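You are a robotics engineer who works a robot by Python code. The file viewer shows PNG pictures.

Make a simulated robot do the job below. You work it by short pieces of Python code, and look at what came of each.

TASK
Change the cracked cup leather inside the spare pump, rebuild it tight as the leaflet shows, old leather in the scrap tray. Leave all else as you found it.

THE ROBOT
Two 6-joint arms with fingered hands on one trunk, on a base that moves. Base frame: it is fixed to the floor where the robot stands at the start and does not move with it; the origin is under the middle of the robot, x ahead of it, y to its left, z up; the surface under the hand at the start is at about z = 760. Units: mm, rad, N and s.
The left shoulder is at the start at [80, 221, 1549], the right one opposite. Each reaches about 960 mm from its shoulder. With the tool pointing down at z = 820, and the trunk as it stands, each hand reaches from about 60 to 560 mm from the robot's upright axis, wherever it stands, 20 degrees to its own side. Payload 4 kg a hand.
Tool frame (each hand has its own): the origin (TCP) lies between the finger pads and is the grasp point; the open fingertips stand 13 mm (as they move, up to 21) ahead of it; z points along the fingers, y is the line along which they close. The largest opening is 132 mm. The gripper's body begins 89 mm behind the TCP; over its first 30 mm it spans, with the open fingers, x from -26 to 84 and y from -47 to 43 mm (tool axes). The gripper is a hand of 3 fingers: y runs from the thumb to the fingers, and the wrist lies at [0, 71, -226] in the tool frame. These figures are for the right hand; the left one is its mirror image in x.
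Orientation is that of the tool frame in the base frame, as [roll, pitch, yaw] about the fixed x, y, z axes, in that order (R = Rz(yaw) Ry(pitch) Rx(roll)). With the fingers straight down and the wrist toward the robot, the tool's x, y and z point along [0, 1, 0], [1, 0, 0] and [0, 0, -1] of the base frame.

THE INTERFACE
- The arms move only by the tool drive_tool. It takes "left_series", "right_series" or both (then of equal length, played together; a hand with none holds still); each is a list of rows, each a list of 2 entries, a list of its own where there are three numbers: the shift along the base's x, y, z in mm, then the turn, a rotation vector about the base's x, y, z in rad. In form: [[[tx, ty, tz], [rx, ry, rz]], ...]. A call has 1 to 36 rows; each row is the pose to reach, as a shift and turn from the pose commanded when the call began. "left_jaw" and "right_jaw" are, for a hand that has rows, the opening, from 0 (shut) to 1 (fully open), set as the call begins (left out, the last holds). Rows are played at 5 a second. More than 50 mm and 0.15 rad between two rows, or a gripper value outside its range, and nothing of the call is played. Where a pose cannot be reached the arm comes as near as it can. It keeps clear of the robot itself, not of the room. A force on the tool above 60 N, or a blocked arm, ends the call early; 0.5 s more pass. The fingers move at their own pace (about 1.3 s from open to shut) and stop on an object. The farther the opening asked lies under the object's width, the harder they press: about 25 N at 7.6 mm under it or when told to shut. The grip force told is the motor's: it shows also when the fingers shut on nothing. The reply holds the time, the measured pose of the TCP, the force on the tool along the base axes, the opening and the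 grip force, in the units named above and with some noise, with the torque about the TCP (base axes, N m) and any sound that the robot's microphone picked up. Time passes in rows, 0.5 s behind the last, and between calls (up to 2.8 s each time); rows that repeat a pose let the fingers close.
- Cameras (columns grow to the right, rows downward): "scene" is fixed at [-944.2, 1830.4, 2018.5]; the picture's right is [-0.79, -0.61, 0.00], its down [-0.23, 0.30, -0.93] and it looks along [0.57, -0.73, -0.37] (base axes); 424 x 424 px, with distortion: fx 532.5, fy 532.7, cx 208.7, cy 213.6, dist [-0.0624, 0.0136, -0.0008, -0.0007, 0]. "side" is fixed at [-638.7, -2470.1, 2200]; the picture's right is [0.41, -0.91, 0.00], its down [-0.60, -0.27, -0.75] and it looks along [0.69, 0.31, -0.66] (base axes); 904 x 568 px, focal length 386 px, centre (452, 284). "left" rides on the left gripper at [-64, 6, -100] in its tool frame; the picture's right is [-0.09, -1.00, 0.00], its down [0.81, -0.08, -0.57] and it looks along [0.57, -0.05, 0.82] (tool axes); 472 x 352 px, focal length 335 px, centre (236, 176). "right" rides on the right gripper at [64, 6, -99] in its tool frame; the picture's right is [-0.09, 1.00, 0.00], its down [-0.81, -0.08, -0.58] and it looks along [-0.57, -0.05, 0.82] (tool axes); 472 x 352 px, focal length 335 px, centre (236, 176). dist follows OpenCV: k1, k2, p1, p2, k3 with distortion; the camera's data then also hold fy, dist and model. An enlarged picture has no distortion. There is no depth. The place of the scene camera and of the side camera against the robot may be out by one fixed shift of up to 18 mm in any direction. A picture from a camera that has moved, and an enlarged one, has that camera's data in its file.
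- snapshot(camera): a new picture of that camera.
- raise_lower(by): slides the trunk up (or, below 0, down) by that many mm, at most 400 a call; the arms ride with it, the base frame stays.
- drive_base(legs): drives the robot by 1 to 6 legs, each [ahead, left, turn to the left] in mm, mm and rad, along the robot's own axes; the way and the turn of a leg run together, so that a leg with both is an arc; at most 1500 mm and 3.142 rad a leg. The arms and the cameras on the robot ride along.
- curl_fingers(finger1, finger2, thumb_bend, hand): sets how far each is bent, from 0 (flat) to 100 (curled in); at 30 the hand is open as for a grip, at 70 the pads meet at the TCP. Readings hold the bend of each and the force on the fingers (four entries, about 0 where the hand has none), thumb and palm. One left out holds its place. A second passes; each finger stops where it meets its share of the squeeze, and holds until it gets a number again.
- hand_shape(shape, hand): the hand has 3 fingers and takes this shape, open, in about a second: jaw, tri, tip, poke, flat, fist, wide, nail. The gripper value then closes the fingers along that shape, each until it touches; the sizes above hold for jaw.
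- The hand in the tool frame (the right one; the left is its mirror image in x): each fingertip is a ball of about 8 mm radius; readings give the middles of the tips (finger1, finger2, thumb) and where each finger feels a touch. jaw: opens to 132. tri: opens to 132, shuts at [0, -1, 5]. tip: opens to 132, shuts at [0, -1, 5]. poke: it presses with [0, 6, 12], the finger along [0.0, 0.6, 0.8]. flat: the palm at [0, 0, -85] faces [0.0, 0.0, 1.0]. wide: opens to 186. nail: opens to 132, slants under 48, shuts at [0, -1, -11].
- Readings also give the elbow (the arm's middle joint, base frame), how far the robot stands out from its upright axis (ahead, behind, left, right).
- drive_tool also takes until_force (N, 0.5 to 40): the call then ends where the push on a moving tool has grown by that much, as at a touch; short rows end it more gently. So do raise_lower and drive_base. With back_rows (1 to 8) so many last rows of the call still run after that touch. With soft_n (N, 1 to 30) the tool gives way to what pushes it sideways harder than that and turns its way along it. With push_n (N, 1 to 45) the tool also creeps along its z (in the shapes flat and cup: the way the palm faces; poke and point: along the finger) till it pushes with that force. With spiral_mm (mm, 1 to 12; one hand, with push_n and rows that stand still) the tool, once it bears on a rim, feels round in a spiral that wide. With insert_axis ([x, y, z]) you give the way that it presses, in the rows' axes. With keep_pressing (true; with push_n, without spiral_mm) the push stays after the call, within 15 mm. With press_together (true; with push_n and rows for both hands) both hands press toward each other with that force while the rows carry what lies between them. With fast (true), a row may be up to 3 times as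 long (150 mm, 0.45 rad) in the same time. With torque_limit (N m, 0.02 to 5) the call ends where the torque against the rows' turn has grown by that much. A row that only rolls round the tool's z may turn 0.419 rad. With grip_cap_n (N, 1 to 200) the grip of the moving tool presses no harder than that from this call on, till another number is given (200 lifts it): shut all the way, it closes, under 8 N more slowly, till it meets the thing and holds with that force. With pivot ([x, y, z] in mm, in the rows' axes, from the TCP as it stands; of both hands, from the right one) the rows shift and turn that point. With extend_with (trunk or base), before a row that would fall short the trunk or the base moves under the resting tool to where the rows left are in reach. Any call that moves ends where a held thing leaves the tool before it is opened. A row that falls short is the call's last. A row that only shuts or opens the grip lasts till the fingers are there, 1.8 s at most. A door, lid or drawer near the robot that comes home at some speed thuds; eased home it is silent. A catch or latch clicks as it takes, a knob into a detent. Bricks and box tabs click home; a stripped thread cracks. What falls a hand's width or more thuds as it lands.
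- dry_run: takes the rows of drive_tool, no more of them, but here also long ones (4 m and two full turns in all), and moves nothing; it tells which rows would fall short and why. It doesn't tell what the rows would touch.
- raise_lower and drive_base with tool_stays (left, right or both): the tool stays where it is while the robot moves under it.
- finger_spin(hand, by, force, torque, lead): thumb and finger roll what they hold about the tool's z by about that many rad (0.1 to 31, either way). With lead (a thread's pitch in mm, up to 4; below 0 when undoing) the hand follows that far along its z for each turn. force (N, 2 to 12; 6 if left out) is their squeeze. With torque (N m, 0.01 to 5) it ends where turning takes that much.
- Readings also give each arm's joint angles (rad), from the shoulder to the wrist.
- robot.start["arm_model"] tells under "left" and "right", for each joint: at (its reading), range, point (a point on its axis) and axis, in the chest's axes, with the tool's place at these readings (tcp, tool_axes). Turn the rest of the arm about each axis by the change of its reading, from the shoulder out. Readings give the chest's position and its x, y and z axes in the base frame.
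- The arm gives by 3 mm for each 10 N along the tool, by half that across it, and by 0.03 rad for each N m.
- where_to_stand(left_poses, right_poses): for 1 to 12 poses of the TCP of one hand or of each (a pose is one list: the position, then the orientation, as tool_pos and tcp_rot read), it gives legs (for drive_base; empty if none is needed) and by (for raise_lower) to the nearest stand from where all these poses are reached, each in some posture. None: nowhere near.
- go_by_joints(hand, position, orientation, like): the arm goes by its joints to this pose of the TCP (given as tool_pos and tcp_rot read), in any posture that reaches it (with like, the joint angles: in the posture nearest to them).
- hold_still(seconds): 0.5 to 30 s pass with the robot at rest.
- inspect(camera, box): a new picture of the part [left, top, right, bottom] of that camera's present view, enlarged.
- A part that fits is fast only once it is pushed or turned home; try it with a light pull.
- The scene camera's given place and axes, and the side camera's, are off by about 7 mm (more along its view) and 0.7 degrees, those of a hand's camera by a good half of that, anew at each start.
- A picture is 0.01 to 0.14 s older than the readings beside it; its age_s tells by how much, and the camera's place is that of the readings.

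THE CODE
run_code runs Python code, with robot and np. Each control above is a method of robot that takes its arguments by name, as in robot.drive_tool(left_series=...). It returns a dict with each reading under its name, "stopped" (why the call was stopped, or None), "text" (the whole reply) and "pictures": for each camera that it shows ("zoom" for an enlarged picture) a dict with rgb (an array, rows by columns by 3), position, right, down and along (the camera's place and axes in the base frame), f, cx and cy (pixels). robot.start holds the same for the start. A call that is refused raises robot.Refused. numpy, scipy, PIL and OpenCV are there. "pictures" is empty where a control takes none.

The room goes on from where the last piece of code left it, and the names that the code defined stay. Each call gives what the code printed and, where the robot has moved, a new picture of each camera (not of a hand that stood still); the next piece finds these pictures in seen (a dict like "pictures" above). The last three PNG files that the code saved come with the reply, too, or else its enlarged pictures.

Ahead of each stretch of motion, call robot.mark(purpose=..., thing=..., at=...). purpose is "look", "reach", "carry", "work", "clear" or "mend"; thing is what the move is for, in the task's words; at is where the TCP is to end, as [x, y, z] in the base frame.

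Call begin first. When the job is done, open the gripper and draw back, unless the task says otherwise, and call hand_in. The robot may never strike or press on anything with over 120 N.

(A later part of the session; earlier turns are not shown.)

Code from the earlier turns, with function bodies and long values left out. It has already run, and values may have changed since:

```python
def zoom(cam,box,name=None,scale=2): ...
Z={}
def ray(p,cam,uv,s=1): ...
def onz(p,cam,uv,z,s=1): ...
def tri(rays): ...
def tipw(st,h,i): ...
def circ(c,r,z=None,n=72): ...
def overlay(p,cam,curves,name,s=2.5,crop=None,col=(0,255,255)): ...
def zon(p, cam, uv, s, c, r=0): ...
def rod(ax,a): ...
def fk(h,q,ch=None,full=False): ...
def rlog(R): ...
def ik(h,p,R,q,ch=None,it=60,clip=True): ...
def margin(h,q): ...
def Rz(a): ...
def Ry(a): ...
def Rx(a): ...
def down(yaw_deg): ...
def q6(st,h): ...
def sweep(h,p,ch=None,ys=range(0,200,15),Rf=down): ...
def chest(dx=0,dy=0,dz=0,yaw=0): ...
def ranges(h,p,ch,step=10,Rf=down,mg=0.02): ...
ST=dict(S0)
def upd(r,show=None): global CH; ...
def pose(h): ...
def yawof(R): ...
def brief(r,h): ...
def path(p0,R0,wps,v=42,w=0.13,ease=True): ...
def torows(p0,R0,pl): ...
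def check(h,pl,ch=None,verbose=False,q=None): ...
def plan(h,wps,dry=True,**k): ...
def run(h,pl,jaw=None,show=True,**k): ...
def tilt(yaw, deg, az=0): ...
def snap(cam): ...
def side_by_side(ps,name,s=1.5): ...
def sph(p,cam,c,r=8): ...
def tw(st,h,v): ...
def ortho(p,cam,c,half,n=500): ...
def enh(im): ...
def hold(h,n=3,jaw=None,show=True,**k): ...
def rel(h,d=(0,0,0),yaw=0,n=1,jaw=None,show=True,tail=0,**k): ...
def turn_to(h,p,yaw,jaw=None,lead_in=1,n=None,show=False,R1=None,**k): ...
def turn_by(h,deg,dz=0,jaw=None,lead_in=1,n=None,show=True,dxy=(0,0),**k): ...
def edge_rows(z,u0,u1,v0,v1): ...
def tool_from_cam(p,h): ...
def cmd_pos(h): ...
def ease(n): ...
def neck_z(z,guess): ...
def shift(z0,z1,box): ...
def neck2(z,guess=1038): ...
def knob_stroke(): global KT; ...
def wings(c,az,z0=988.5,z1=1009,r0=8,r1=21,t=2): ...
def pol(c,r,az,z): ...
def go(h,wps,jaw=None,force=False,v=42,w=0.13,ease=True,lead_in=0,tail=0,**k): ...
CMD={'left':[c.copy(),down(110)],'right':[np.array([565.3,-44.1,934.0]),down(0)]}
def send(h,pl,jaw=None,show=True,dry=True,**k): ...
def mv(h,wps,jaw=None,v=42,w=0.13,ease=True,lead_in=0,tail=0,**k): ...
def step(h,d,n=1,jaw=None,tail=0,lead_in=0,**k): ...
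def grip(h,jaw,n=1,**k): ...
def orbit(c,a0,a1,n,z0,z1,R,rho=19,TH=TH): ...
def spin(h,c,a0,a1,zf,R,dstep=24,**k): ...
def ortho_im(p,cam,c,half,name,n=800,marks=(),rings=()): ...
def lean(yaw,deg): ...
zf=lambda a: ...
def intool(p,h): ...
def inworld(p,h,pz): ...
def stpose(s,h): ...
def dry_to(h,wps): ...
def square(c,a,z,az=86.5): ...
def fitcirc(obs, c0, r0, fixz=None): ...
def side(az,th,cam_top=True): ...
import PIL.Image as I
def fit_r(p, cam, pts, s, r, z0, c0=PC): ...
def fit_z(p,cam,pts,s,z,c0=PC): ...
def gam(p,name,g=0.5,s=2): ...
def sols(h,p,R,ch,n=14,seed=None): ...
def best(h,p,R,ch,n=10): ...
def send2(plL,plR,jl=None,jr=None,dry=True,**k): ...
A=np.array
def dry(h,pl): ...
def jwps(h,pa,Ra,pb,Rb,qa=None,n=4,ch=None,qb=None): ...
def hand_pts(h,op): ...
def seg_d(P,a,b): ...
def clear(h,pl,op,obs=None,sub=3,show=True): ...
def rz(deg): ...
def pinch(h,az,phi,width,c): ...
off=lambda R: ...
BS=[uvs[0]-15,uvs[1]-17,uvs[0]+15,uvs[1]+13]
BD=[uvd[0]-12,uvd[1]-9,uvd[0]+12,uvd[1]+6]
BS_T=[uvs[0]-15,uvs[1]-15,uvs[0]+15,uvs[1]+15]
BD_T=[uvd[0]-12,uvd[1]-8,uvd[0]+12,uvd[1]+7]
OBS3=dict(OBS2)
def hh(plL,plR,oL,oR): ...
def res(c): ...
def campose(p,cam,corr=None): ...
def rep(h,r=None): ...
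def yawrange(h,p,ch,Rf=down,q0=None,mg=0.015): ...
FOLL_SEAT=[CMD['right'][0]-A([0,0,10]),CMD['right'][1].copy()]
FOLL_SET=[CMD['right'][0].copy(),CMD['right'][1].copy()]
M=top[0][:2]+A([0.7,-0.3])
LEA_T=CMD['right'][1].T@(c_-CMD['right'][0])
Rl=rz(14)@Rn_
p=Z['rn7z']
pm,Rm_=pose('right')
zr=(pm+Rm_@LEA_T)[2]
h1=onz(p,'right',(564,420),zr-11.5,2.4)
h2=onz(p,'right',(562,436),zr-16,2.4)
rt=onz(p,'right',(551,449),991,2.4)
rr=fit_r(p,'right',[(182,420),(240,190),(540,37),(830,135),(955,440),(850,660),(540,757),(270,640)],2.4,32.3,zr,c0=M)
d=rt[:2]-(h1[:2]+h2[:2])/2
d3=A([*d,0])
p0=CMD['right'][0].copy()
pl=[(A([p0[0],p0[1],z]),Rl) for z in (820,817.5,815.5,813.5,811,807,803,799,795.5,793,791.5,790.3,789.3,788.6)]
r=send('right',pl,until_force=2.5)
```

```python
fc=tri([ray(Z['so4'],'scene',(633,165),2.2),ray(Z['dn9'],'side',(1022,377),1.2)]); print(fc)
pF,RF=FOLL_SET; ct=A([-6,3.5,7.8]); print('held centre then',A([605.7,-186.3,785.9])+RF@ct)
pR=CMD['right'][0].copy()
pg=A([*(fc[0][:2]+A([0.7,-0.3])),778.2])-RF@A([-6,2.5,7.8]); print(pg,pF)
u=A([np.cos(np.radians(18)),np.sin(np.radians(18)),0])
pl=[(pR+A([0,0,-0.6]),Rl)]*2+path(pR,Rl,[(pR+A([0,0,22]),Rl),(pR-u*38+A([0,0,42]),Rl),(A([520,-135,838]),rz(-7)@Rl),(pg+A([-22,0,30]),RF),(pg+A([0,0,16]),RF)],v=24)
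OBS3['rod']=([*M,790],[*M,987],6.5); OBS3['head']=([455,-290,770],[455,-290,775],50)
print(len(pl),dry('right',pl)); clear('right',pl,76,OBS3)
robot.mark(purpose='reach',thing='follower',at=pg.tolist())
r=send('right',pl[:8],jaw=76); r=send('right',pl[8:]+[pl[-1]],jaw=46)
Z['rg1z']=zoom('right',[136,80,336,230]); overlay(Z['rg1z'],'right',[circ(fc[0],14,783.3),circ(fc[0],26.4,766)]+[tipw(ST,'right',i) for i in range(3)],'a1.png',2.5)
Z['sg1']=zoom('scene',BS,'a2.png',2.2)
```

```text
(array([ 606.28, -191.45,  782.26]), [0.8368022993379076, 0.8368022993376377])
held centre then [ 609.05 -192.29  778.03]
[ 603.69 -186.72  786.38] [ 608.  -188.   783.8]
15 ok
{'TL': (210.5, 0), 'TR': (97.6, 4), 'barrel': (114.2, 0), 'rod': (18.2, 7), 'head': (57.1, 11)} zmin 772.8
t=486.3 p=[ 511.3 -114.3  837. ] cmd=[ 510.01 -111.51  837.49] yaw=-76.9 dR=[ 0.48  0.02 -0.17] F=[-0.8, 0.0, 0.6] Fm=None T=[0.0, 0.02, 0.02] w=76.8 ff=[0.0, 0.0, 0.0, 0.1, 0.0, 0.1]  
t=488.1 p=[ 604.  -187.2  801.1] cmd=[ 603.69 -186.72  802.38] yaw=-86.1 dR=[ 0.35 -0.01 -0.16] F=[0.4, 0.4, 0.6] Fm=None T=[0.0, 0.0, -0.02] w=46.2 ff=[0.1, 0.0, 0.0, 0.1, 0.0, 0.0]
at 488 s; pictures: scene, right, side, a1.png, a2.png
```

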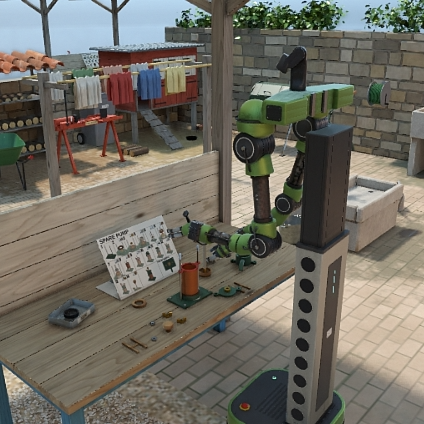

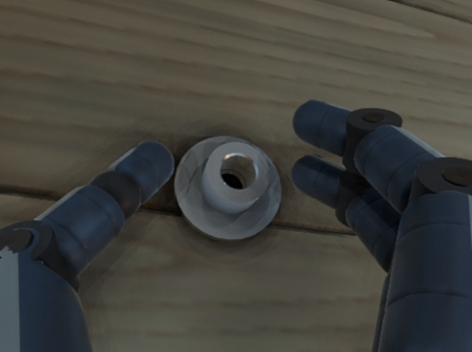

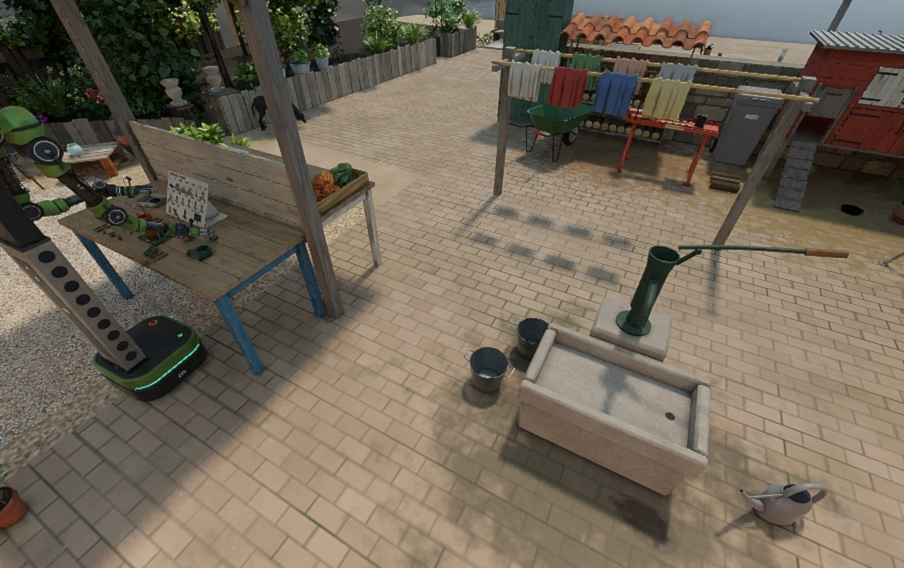

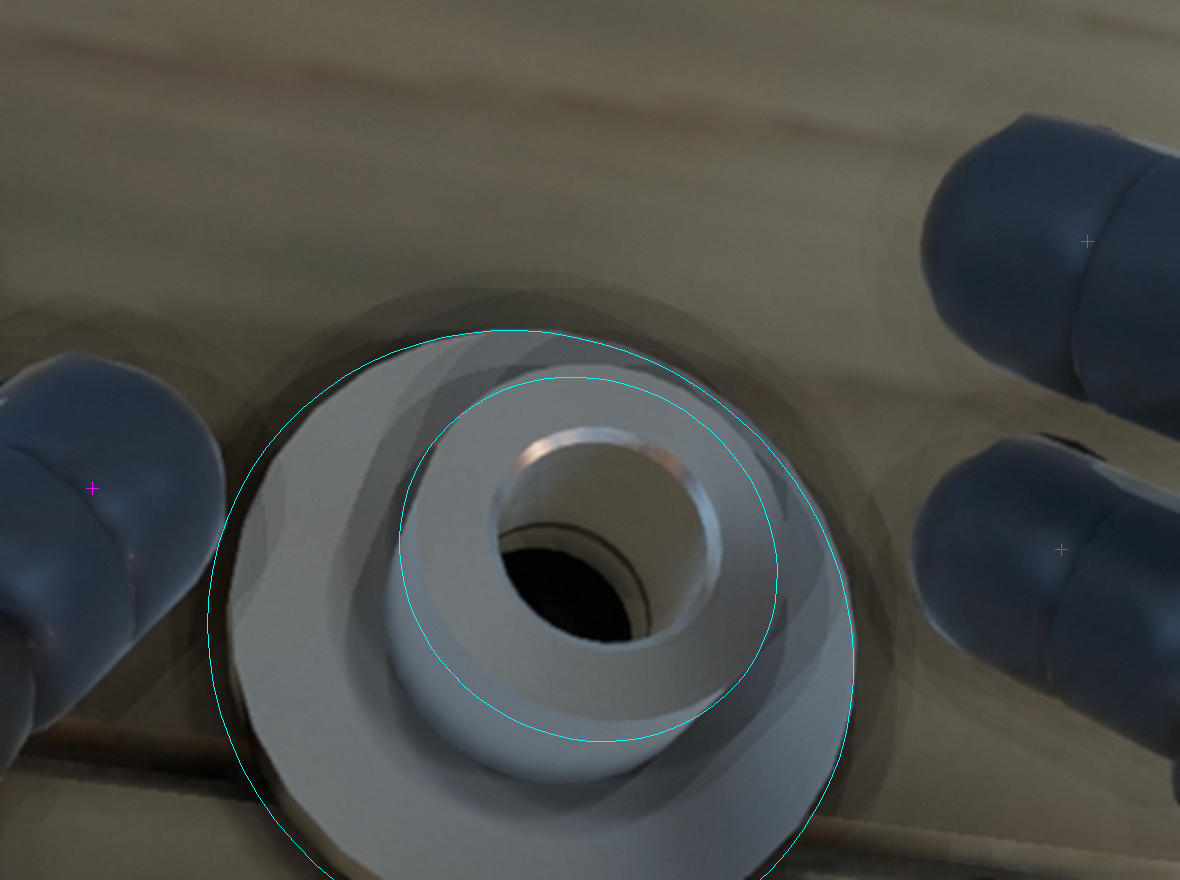

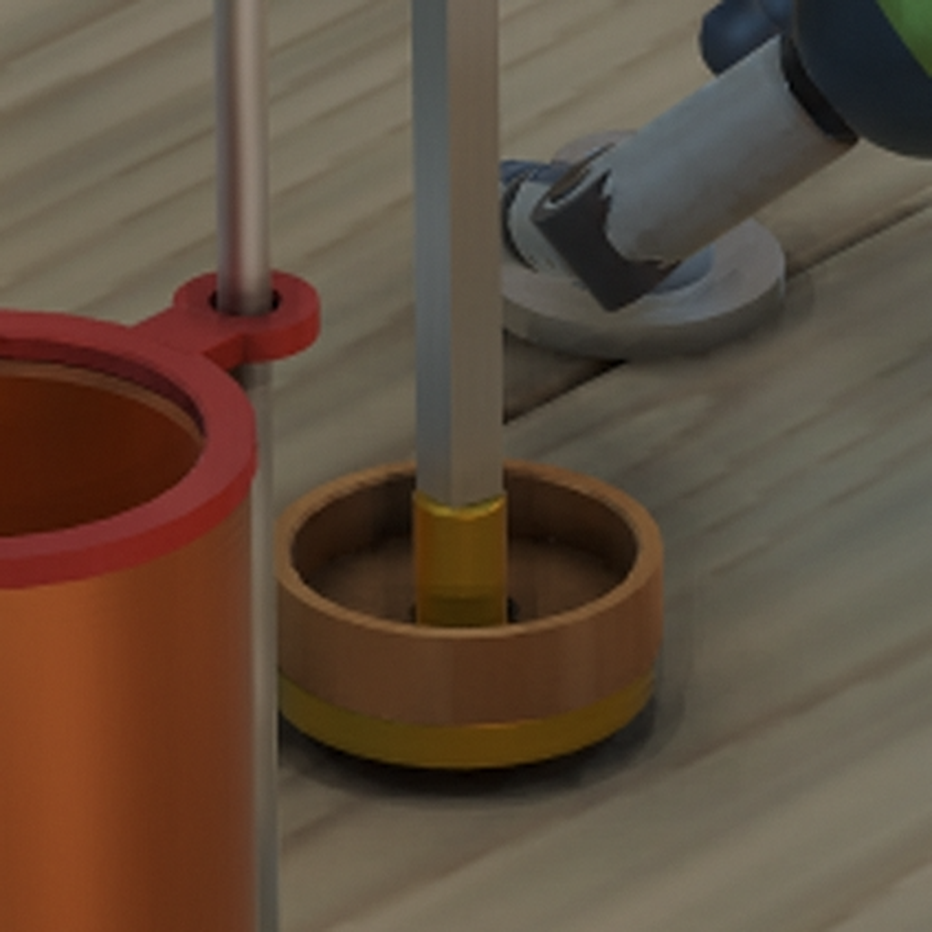

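```python
import inspect as _insp
p=snap('right'); I.fromarray(p['rgb']).resize((944,704)).save('r.png')
p2=snap('scene'); I.fromarray(p2['rgb']).resize((848,848)).save('s.png')
p3=snap('side'); I.fromarray(p3['rgb']).save('d.png')
import types
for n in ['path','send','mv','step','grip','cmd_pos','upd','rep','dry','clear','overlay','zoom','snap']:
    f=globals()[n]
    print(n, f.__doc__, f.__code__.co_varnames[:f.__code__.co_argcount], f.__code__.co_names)
print(FOLL_SEAT, FOLL_SET, pg, M)
```

```text
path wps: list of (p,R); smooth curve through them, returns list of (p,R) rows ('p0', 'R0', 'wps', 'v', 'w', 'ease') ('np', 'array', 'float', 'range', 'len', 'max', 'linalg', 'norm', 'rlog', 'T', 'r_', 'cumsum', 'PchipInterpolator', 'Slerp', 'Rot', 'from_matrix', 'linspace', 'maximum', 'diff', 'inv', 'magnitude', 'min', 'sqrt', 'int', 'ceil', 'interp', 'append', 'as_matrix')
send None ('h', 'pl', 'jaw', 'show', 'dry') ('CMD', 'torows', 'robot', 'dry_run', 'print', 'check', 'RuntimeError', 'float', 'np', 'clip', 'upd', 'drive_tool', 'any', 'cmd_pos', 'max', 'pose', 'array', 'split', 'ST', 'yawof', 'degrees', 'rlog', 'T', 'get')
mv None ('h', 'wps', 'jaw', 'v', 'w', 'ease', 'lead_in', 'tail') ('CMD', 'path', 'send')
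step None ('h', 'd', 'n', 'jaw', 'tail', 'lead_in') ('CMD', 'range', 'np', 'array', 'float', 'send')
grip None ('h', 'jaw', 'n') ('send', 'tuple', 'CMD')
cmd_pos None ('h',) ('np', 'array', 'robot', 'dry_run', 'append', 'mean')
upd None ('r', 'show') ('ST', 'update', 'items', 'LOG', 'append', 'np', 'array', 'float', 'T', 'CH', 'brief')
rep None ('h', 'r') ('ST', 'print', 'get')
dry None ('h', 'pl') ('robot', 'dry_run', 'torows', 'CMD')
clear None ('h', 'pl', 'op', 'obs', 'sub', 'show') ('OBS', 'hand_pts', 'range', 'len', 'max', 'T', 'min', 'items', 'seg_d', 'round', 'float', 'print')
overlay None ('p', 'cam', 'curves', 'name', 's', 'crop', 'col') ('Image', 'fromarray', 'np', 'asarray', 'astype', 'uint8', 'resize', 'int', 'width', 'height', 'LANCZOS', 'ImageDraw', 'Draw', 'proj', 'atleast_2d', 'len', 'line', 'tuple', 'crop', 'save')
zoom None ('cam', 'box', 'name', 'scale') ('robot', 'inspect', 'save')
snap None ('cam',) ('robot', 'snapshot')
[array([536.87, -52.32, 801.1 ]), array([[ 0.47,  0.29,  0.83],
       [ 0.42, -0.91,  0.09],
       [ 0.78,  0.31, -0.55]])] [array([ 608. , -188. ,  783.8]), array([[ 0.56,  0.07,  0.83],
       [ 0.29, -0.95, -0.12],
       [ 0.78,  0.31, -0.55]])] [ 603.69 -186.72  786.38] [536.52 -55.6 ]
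at 488 s; pictures: r.png, s.png, d.png
```

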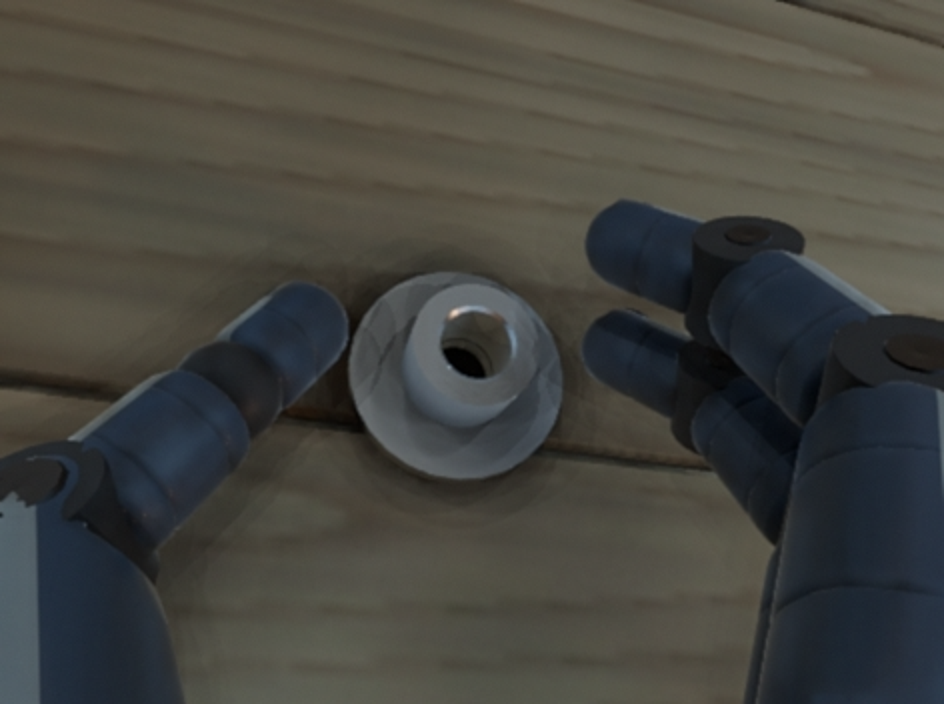

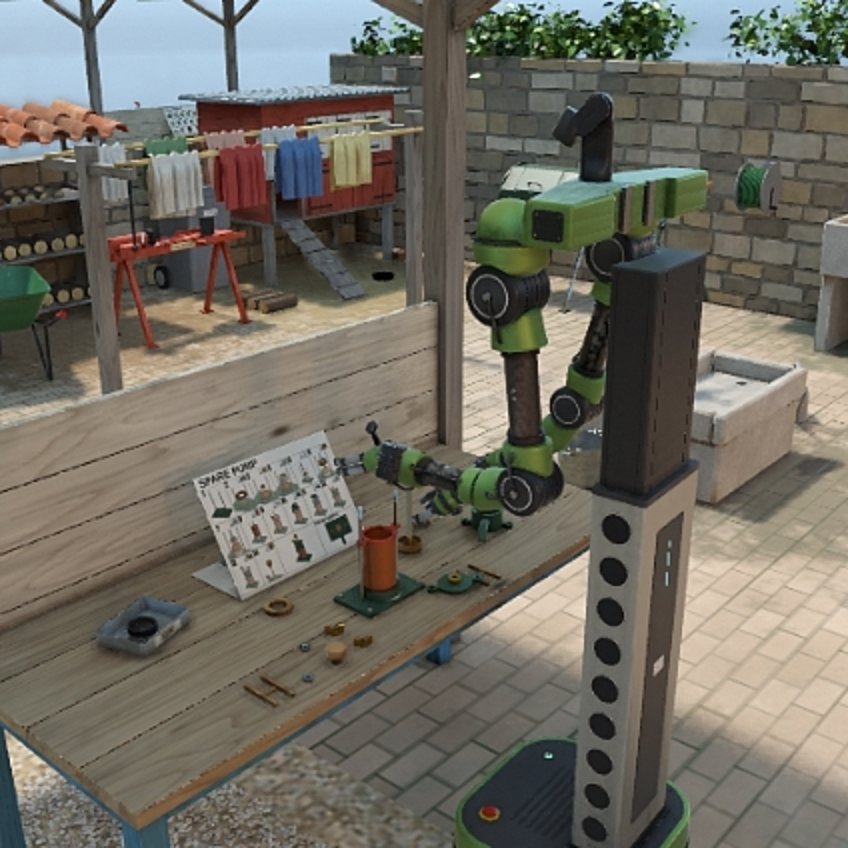

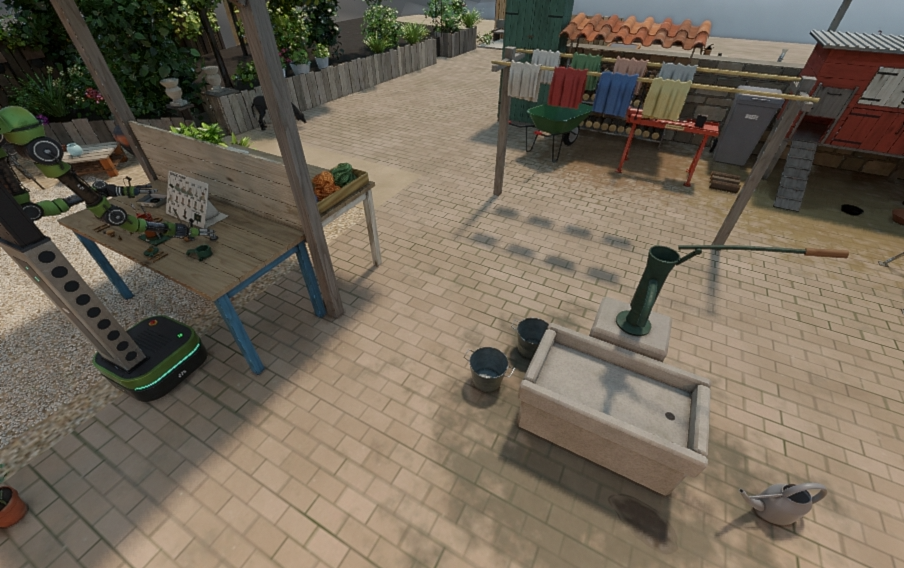

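```python
pz=zoom('right',[136,80,336,280],None)
Z['rf_h']=pz
print(pz['rgb'].shape)
for c in [(607,-192)]:
    overlay(pz,'right',[circ(A([c[0],c[1],0]),14.2,783.3),circ(A([c[0],c[1],0]),8.2,783.3),circ(A([c[0],c[1],0]),26.4,766.3)],'o.png',s=2)
print(pose('right'))
for i in range(3): print(tipw(ST,'right',i))
```

```text
(352, 472, 3)
(array([ 604. , -187.2,  801.1]), array([[ 0.56,  0.06,  0.83],
       [ 0.28, -0.95, -0.12],
       [ 0.78,  0.3 , -0.55]]))
[ 616.04 -214.    817.5 ]
[ 603.69 -220.42  798.79]
[ 605.36 -156.38  788.92]
at 488 s; pictures: o.png
```

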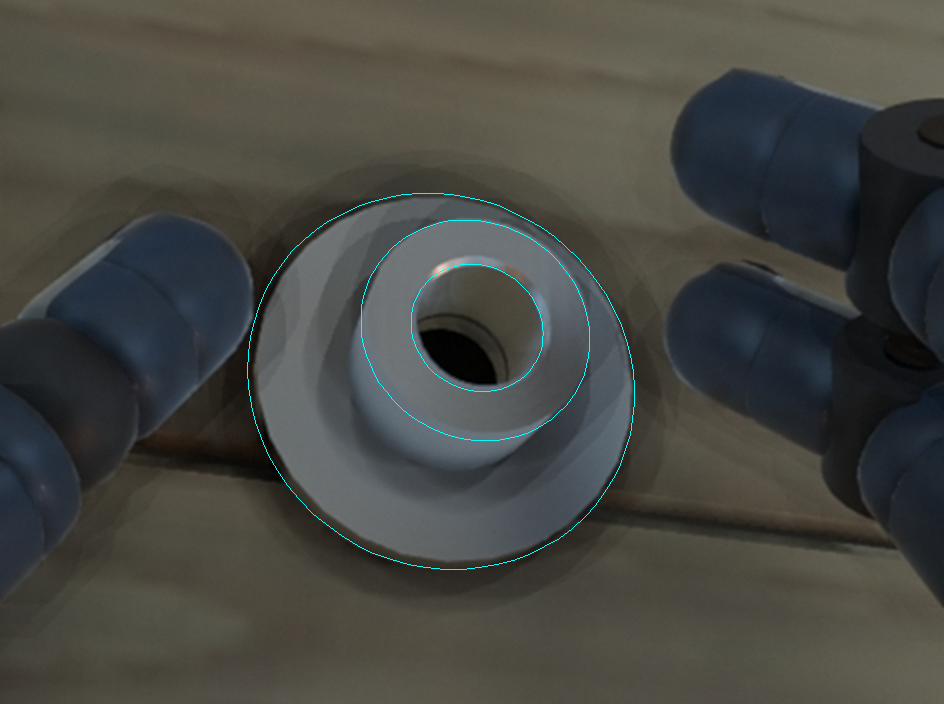

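```python
robot.mark(purpose='reach',thing='follower',at=[604.0,-186.8,786.0])
r=mv('right',[(A([604.0,-186.8,786.8]),RF)],v=12,grip_cap_n=20)
r=robot.curl_fingers(finger2=76,thumb_bend=76,hand='right'); upd(r); rep('right',r)
print(r['right_finger forces'],r['right_fingertips'],r.get('right_touch'),r['right_bend'])
for i in range(3): print(tipw(ST,'right',i))
pz=zoom('right',[136,80,336,280],None); Z['rf_g']=pz
overlay(pz,'right',[circ(A([607.3,-192.2,0]),14.2,783.3),circ(A([607.3,-192.2,0]),8.2,783.3),circ(A([607.3,-192.2,0]),26.4,766.3)],'o.png',s=2)
```

```text
t=489.1 p=[ 603.8 -186.8  785.8] cmd=[ 604.  -186.8  786.8] yaw=-86.1 dR=[ 0.36  0.05 -0.12] F=[0.3, -0.2, -0.3] Fm=None T=[0.01, 0.02, 0.0] w=46.3 ff=[0.1, 0.1, 0.1, 0.0, 0.0, 0.0]  
{'bend': [56.0, 63.0, 67.0], 'finger forces': [0.0, 10.3, 0.0, 0.0, 10.5, 0.0], 'fingertips': [[11.9, 31.2, 4.1], [-12.0, 20.8, 4.6], [-0.1, -14.3, 5.1]], 'touch': [None, [-9.7, 16.2, 3.8], [-2.0, -9.8, 5.0]], 'gripper_force': 10.8}
[0.0, 10.3, 0.0, 0.0, 10.5, 0.0] [[11.9, 31.2, 4.1], [-12.0, 20.8, 4.6], [-0.1, -14.3, 5.1]] [None, [-9.7, 16.2, 3.8], [-2.0, -9.8, 5.0]] [56.0, 63.0, 67.0]
[ 615.98 -213.7   801.97]
[ 602.33 -210.64  779.97]
[ 607.13 -173.92  778.42]
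at 490 s; pictures: scene, right, side, o.png
```

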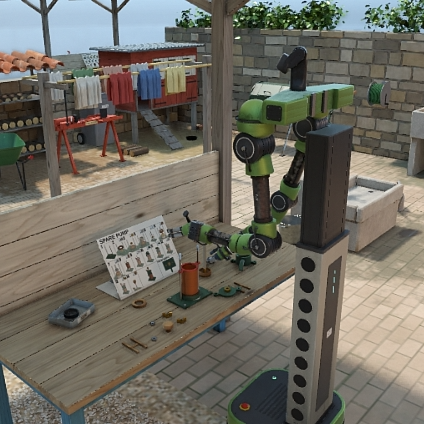

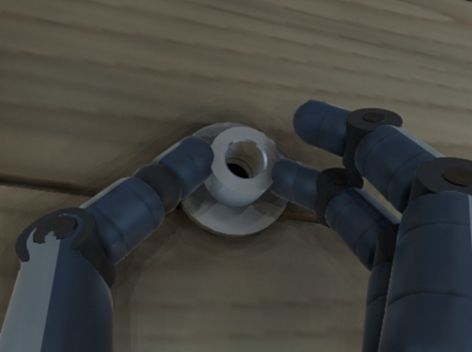

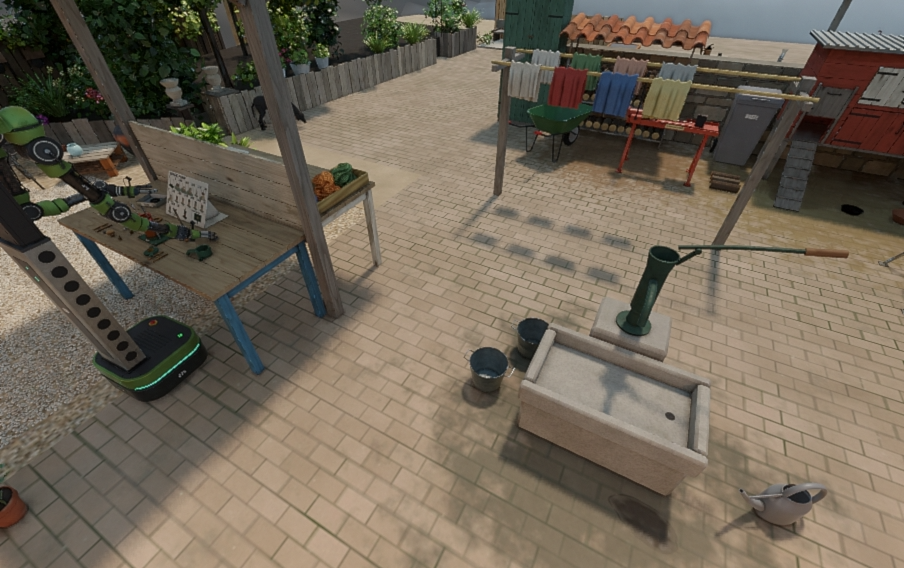

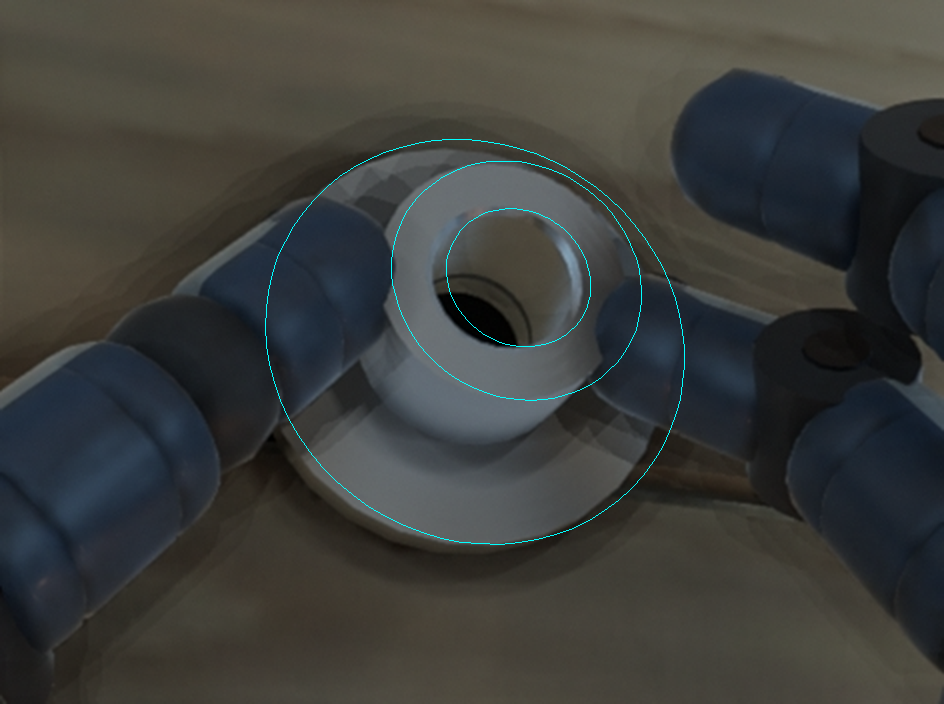

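```python
RF2=rz(14)@RF
wps=[(A([604.0,-186.5,830]),RF),(A([585,-150,965]),rz(5)@RF),(A([556,-100,1026]),rz(10)@RF),(A([532.6,-52.6,1029]),RF2)]
pl=path(CMD['right'][0],CMD['right'][1],wps,v=36)
print(len(pl)); 
for p_,R_ in pl: print(np.round(p_,1), np.round(np.linalg.norm(p_[:2]-A([532.6,-52.6])),1))
print(dry('right',pl)['text'] if isinstance(dry('right',pl),dict) else dry('right',pl))
print(check('right',pl))
```

```text
12
[ 604.  -186.8  794.9] 152.0
[ 604.  -186.6  819.3] 151.9
[ 603.3 -185.   851.8] 150.1
[ 600.4 -179.2  883.6] 143.6
[ 595.7 -170.2  914.5] 133.5
[ 589.8 -159.   944.4] 120.8
[ 582.8 -146.   973.4] 106.0
[ 573.6 -130.5 1000.4] 88.1
[ 561.5 -109.9 1022.2] 64.2
[ 546.7  -81.9 1027.9] 32.5
[ 536.1  -59.9 1028.9] 8.1
[ 532.6  -52.6 1029. ] 0.0
ok
rows 12 worst margin 0.648 end q [-0.29 -0.22  1.89  0.63 -0.99  0.89]
[array([ 0.01,  0.19,  0.68,  1.39, -0.57, -0.15]), array([ 0.01,  0.11,  0.89,  1.21, -0.6 ,  0.08]), array([ 0.02,  0.04,  1.09,  1.04, -0.67,  0.27]), array([ 0.01, -0.02,  1.26,  0.94, -0.74,  0.4 ]), array([-0.01, -0.06,  1.41,  0.86, -0.81,  0.51]), array([-0.03, -0.1 ,  1.53,  0.79, -0.87,  0.6 ]), array([-0.06, -0.13,  1.65,  0.75, -0.93,  0.68]), array([-0.09, -0.16,  1.75,  0.71, -0.98,  0.75]), array([-0.14, -0.18,  1.84,  0.67, -1.02,  0.81]), array([-0.21, -0.2 ,  1.88,  0.65, -1.01,  0.85]), array([-0.27, -0.21,  1.89,  0.63, -1.  ,  0.88]), array([-0.29, -0.22,  1.89,  0.63, -0.99,  0.89])]
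at 490 s; pictures: scene, side
```

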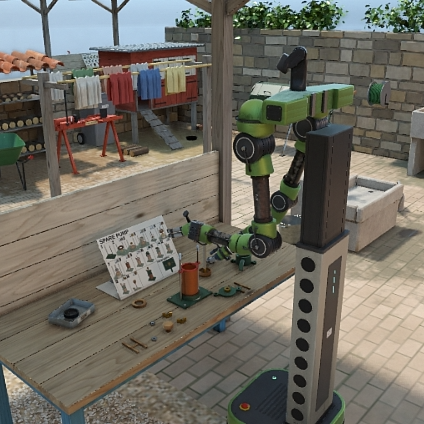

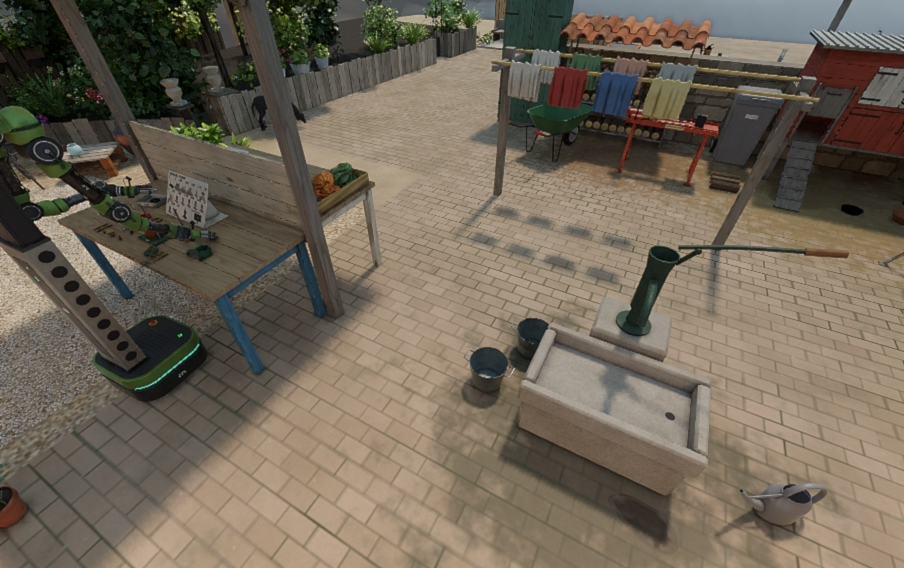

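```python
robot.mark(purpose='carry',thing='follower',at=[532.6,-52.6,1029])
r=send('right',pl)
print(r['right_finger forces'],r['right_fingertips'])
pz=zoom('right',[136,80,336,280],None); Z['rf_1']=pz
c=A([M[0],M[1],0])
overlay(pz,'right',[circ(c,4,991),circ(c,4,977),circ(c,14.2,1026.0),circ(c,8.2,1026.0),circ(c,26.4,1009)],'o.png',s=2)
a=zoom('scene',BS_T,None); b=zoom('side',BD_T,None)
print(BS_T,BD_T)
I.fromarray(a['rgb']).resize((700,700)).save('a.png'); I.fromarray(b['rgb']).save('b.png')
```

```text
t=493.0 p=[ 533.3  -51.2 1026.1] cmd=[ 532.6  -52.6 1029. ] yaw=-72.1 dR=[ 0.34 -0.08 -0.09] F=[-0.3, 0.1, -0.9] Fm=None T=[0.01, 0.03, 0.0] w=32.5 ff=[0.0, 10.2, 0.0, 0.0, 10.3, 0.1]  
[0.0, 10.2, 0.0, 0.0, 10.3, 0.1] [[11.9, 31.2, 4.1], [-12.0, 20.8, 4.6], [-0.1, -14.3, 5.1]]
[np.float64(189.44850025673617), np.float64(218.0860671509337), np.float64(219.44850025673617), np.float64(248.0860671509337)] [np.float64(161.0751554196686), np.float64(200.07589346778076), np.float64(185.0751554196686), np.float64(215.07589346778076)]
at 493 s; pictures: scene, right, side, o.png, a.png, b.png
```

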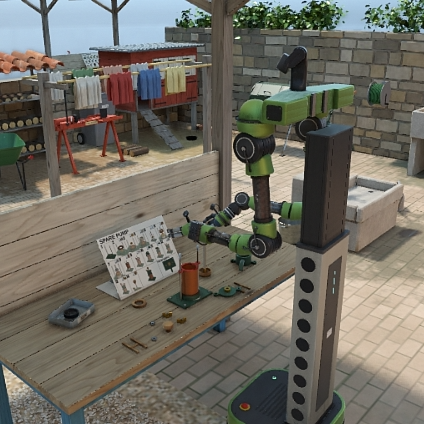

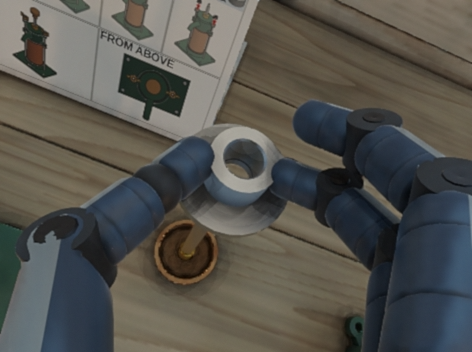

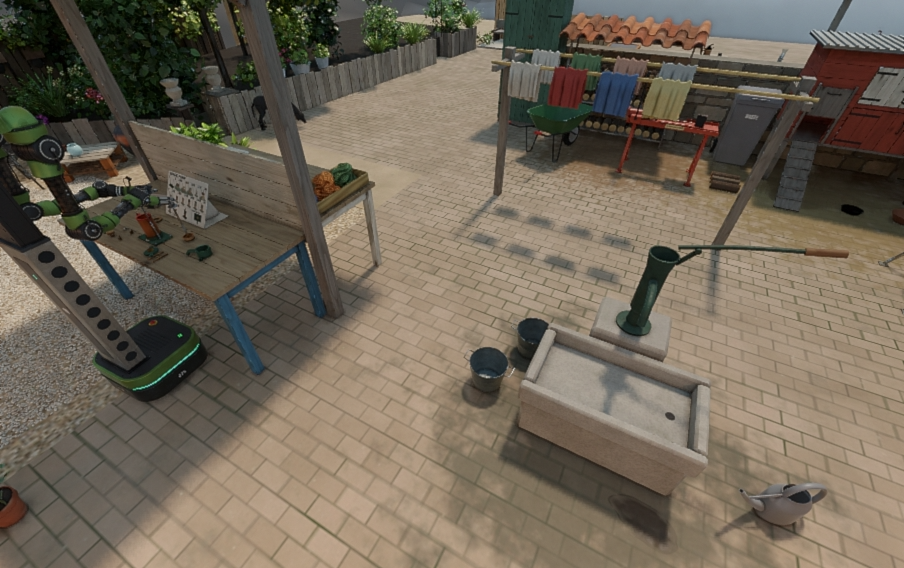

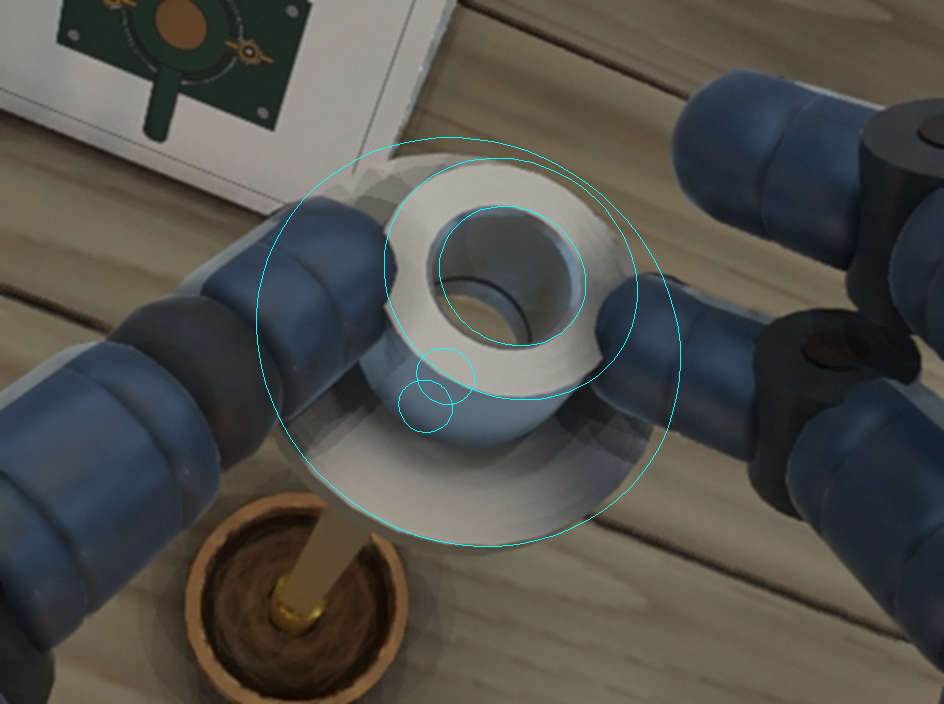

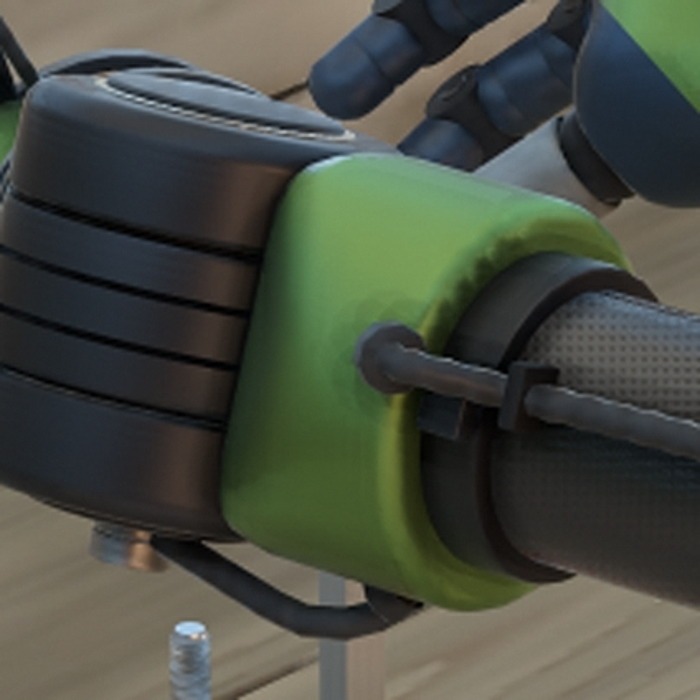

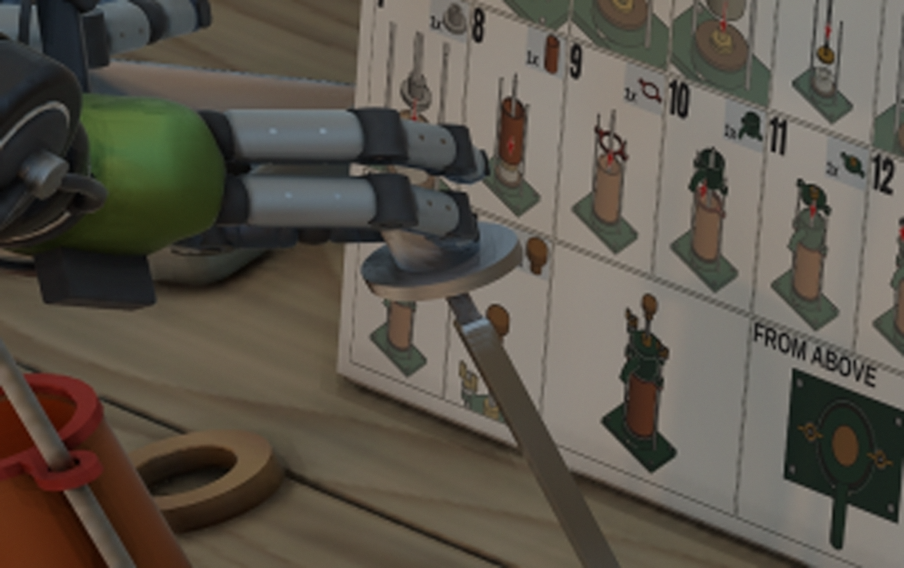

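```python
def circ3(c,n,r,k=48):
    n=A(n,float); n/=np.linalg.norm(n); u=np.cross(n,[0,1,0]); u/=np.linalg.norm(u); v=np.cross(n,u)
    t=np.linspace(0,2*np.pi,k+1)
    return A(c,float)+r*(np.outer(np.cos(t),u)+np.outer(np.sin(t),v))
pz=zoom('right',[150,110,320,300],None); Z['rf_2']=pz
print(pz['rgb'].shape, pz['position'])
I.fromarray(pz['rgb']).resize((472*3,352*3),I.LANCZOS).save('a.png')
b=zoom('side',[166,200,180,210],None); Z['rf_2s']=b
c=A([M[0],M[1],0])
overlay(b,'side',[circ(c,4,991),circ(c,4,977),circ(c,26.4,999.6),circ(c,26.4,1006.6)],'b.png',s=1.3)
overlay(pz,'right',[circ(c,7.5,795.5),circ(c,32.4,786),square(c,10,900,78),square(c,10,940,78)],'o.png',s=2)
```

```text
(352, 472, 3) [ 481.3  -37.8 1133.7]
at 493 s; pictures: a.png, b.png, o.png
```

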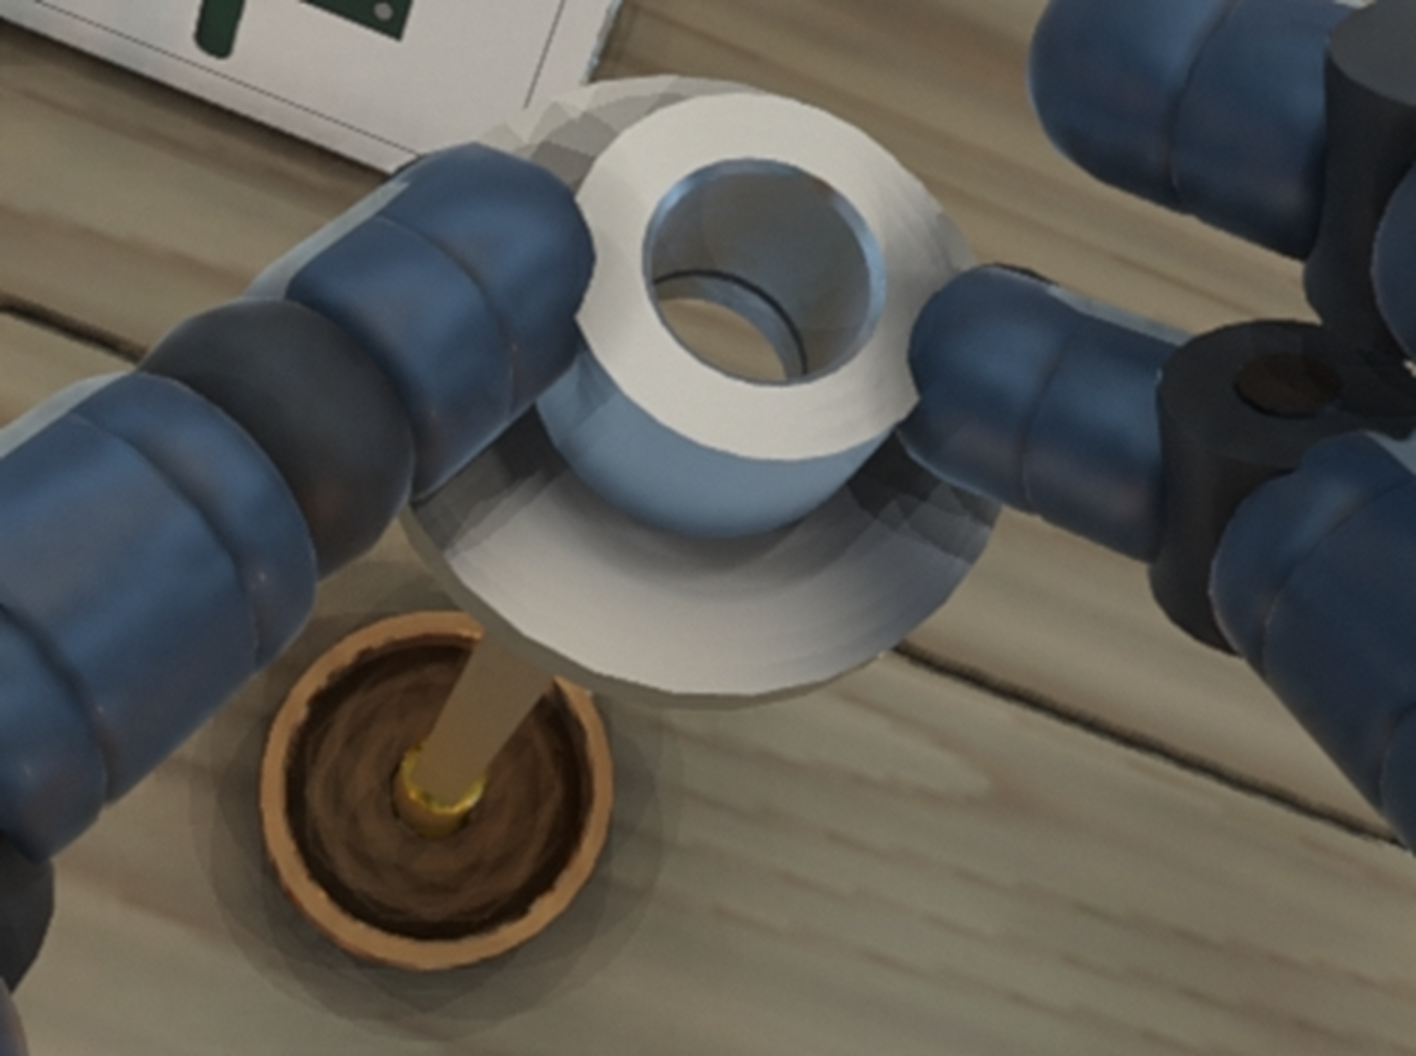

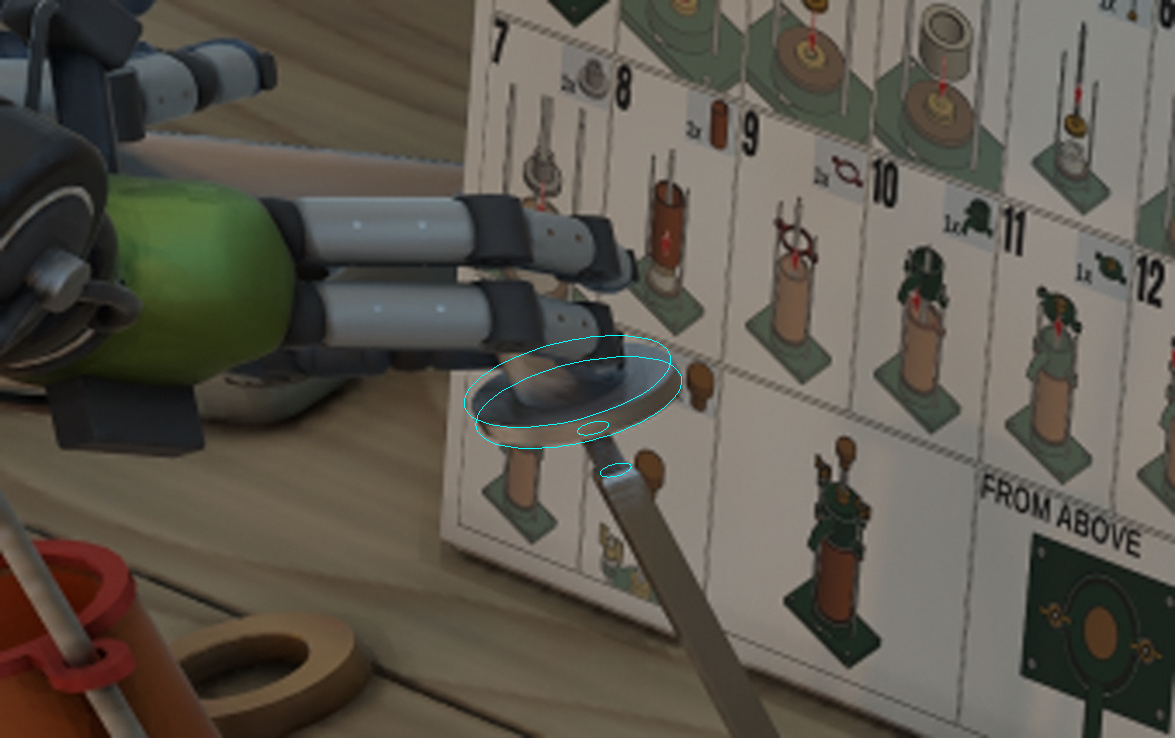

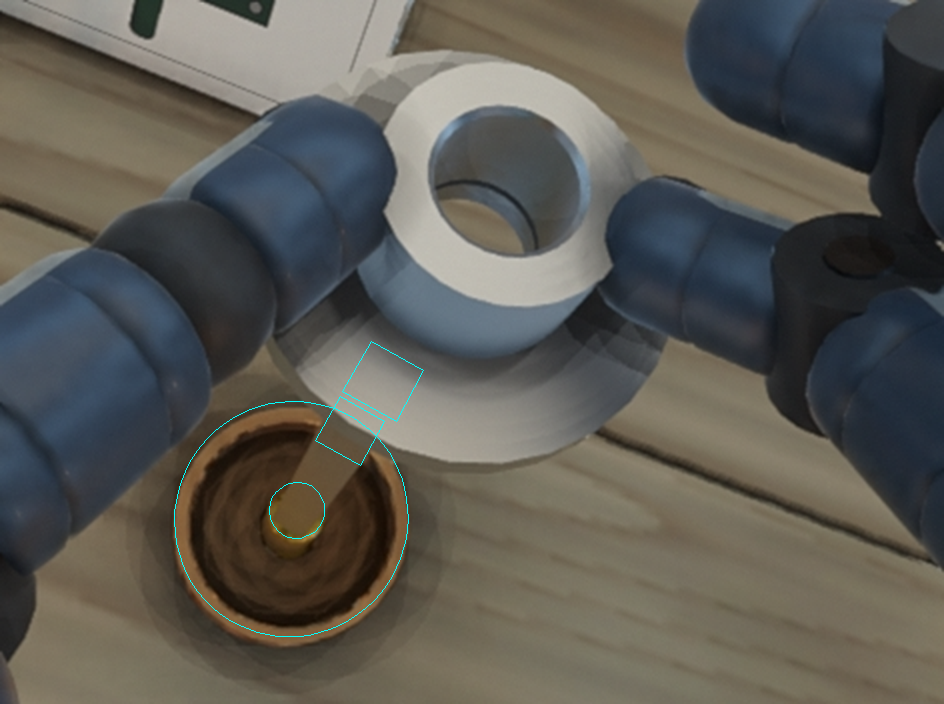

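```python
from scipy.optimize import least_squares
def fit_axis(p,cam,groups,s,c0,show=True,fixz=None,free_r=()):
    # groups: list of (pts, r, depth below top)
    rays=[[ray(p,cam,u/s,v/s) for u,v in g[0]] for g in groups]
    def unpack(x):
        n=A([x[3],x[4],1.0]); n/=np.linalg.norm(n); return x[:3],n
    def res(x):
        c,n=unpack(x); out=[]
        for k,(g,rr) in enumerate(zip(groups,rays)):
            cc=c-n*g[2]; r=g[1] if k not in free_r else x[5+list(free_r).index(k)]
            for o,d in rr:
                t=(cc-o)@n/(d@n); q=o+t*d
                out.append(np.linalg.norm(q-cc)-r)
        if fixz is not None: out.append((x[2]-fixz[0])*fixz[1])
        return A(out)
    x0=np.r_[c0,0,0,[groups[k][1] for k in free_r]]
    s_=least_squares(res,x0); c,n=unpack(s_.x)
    if show: print('c',np.round(c,2),'n',np.round(n,3),'tilt',np.degrees(np.arccos(n[2])).round(1),'rms',np.sqrt(np.mean(s_.fun**2)).round(2),s_.x[5:])
    return c,n
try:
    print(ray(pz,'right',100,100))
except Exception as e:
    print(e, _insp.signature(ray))
```

```text
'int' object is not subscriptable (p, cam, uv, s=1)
at 493 s; pictures: none, as the robot has not moved
```

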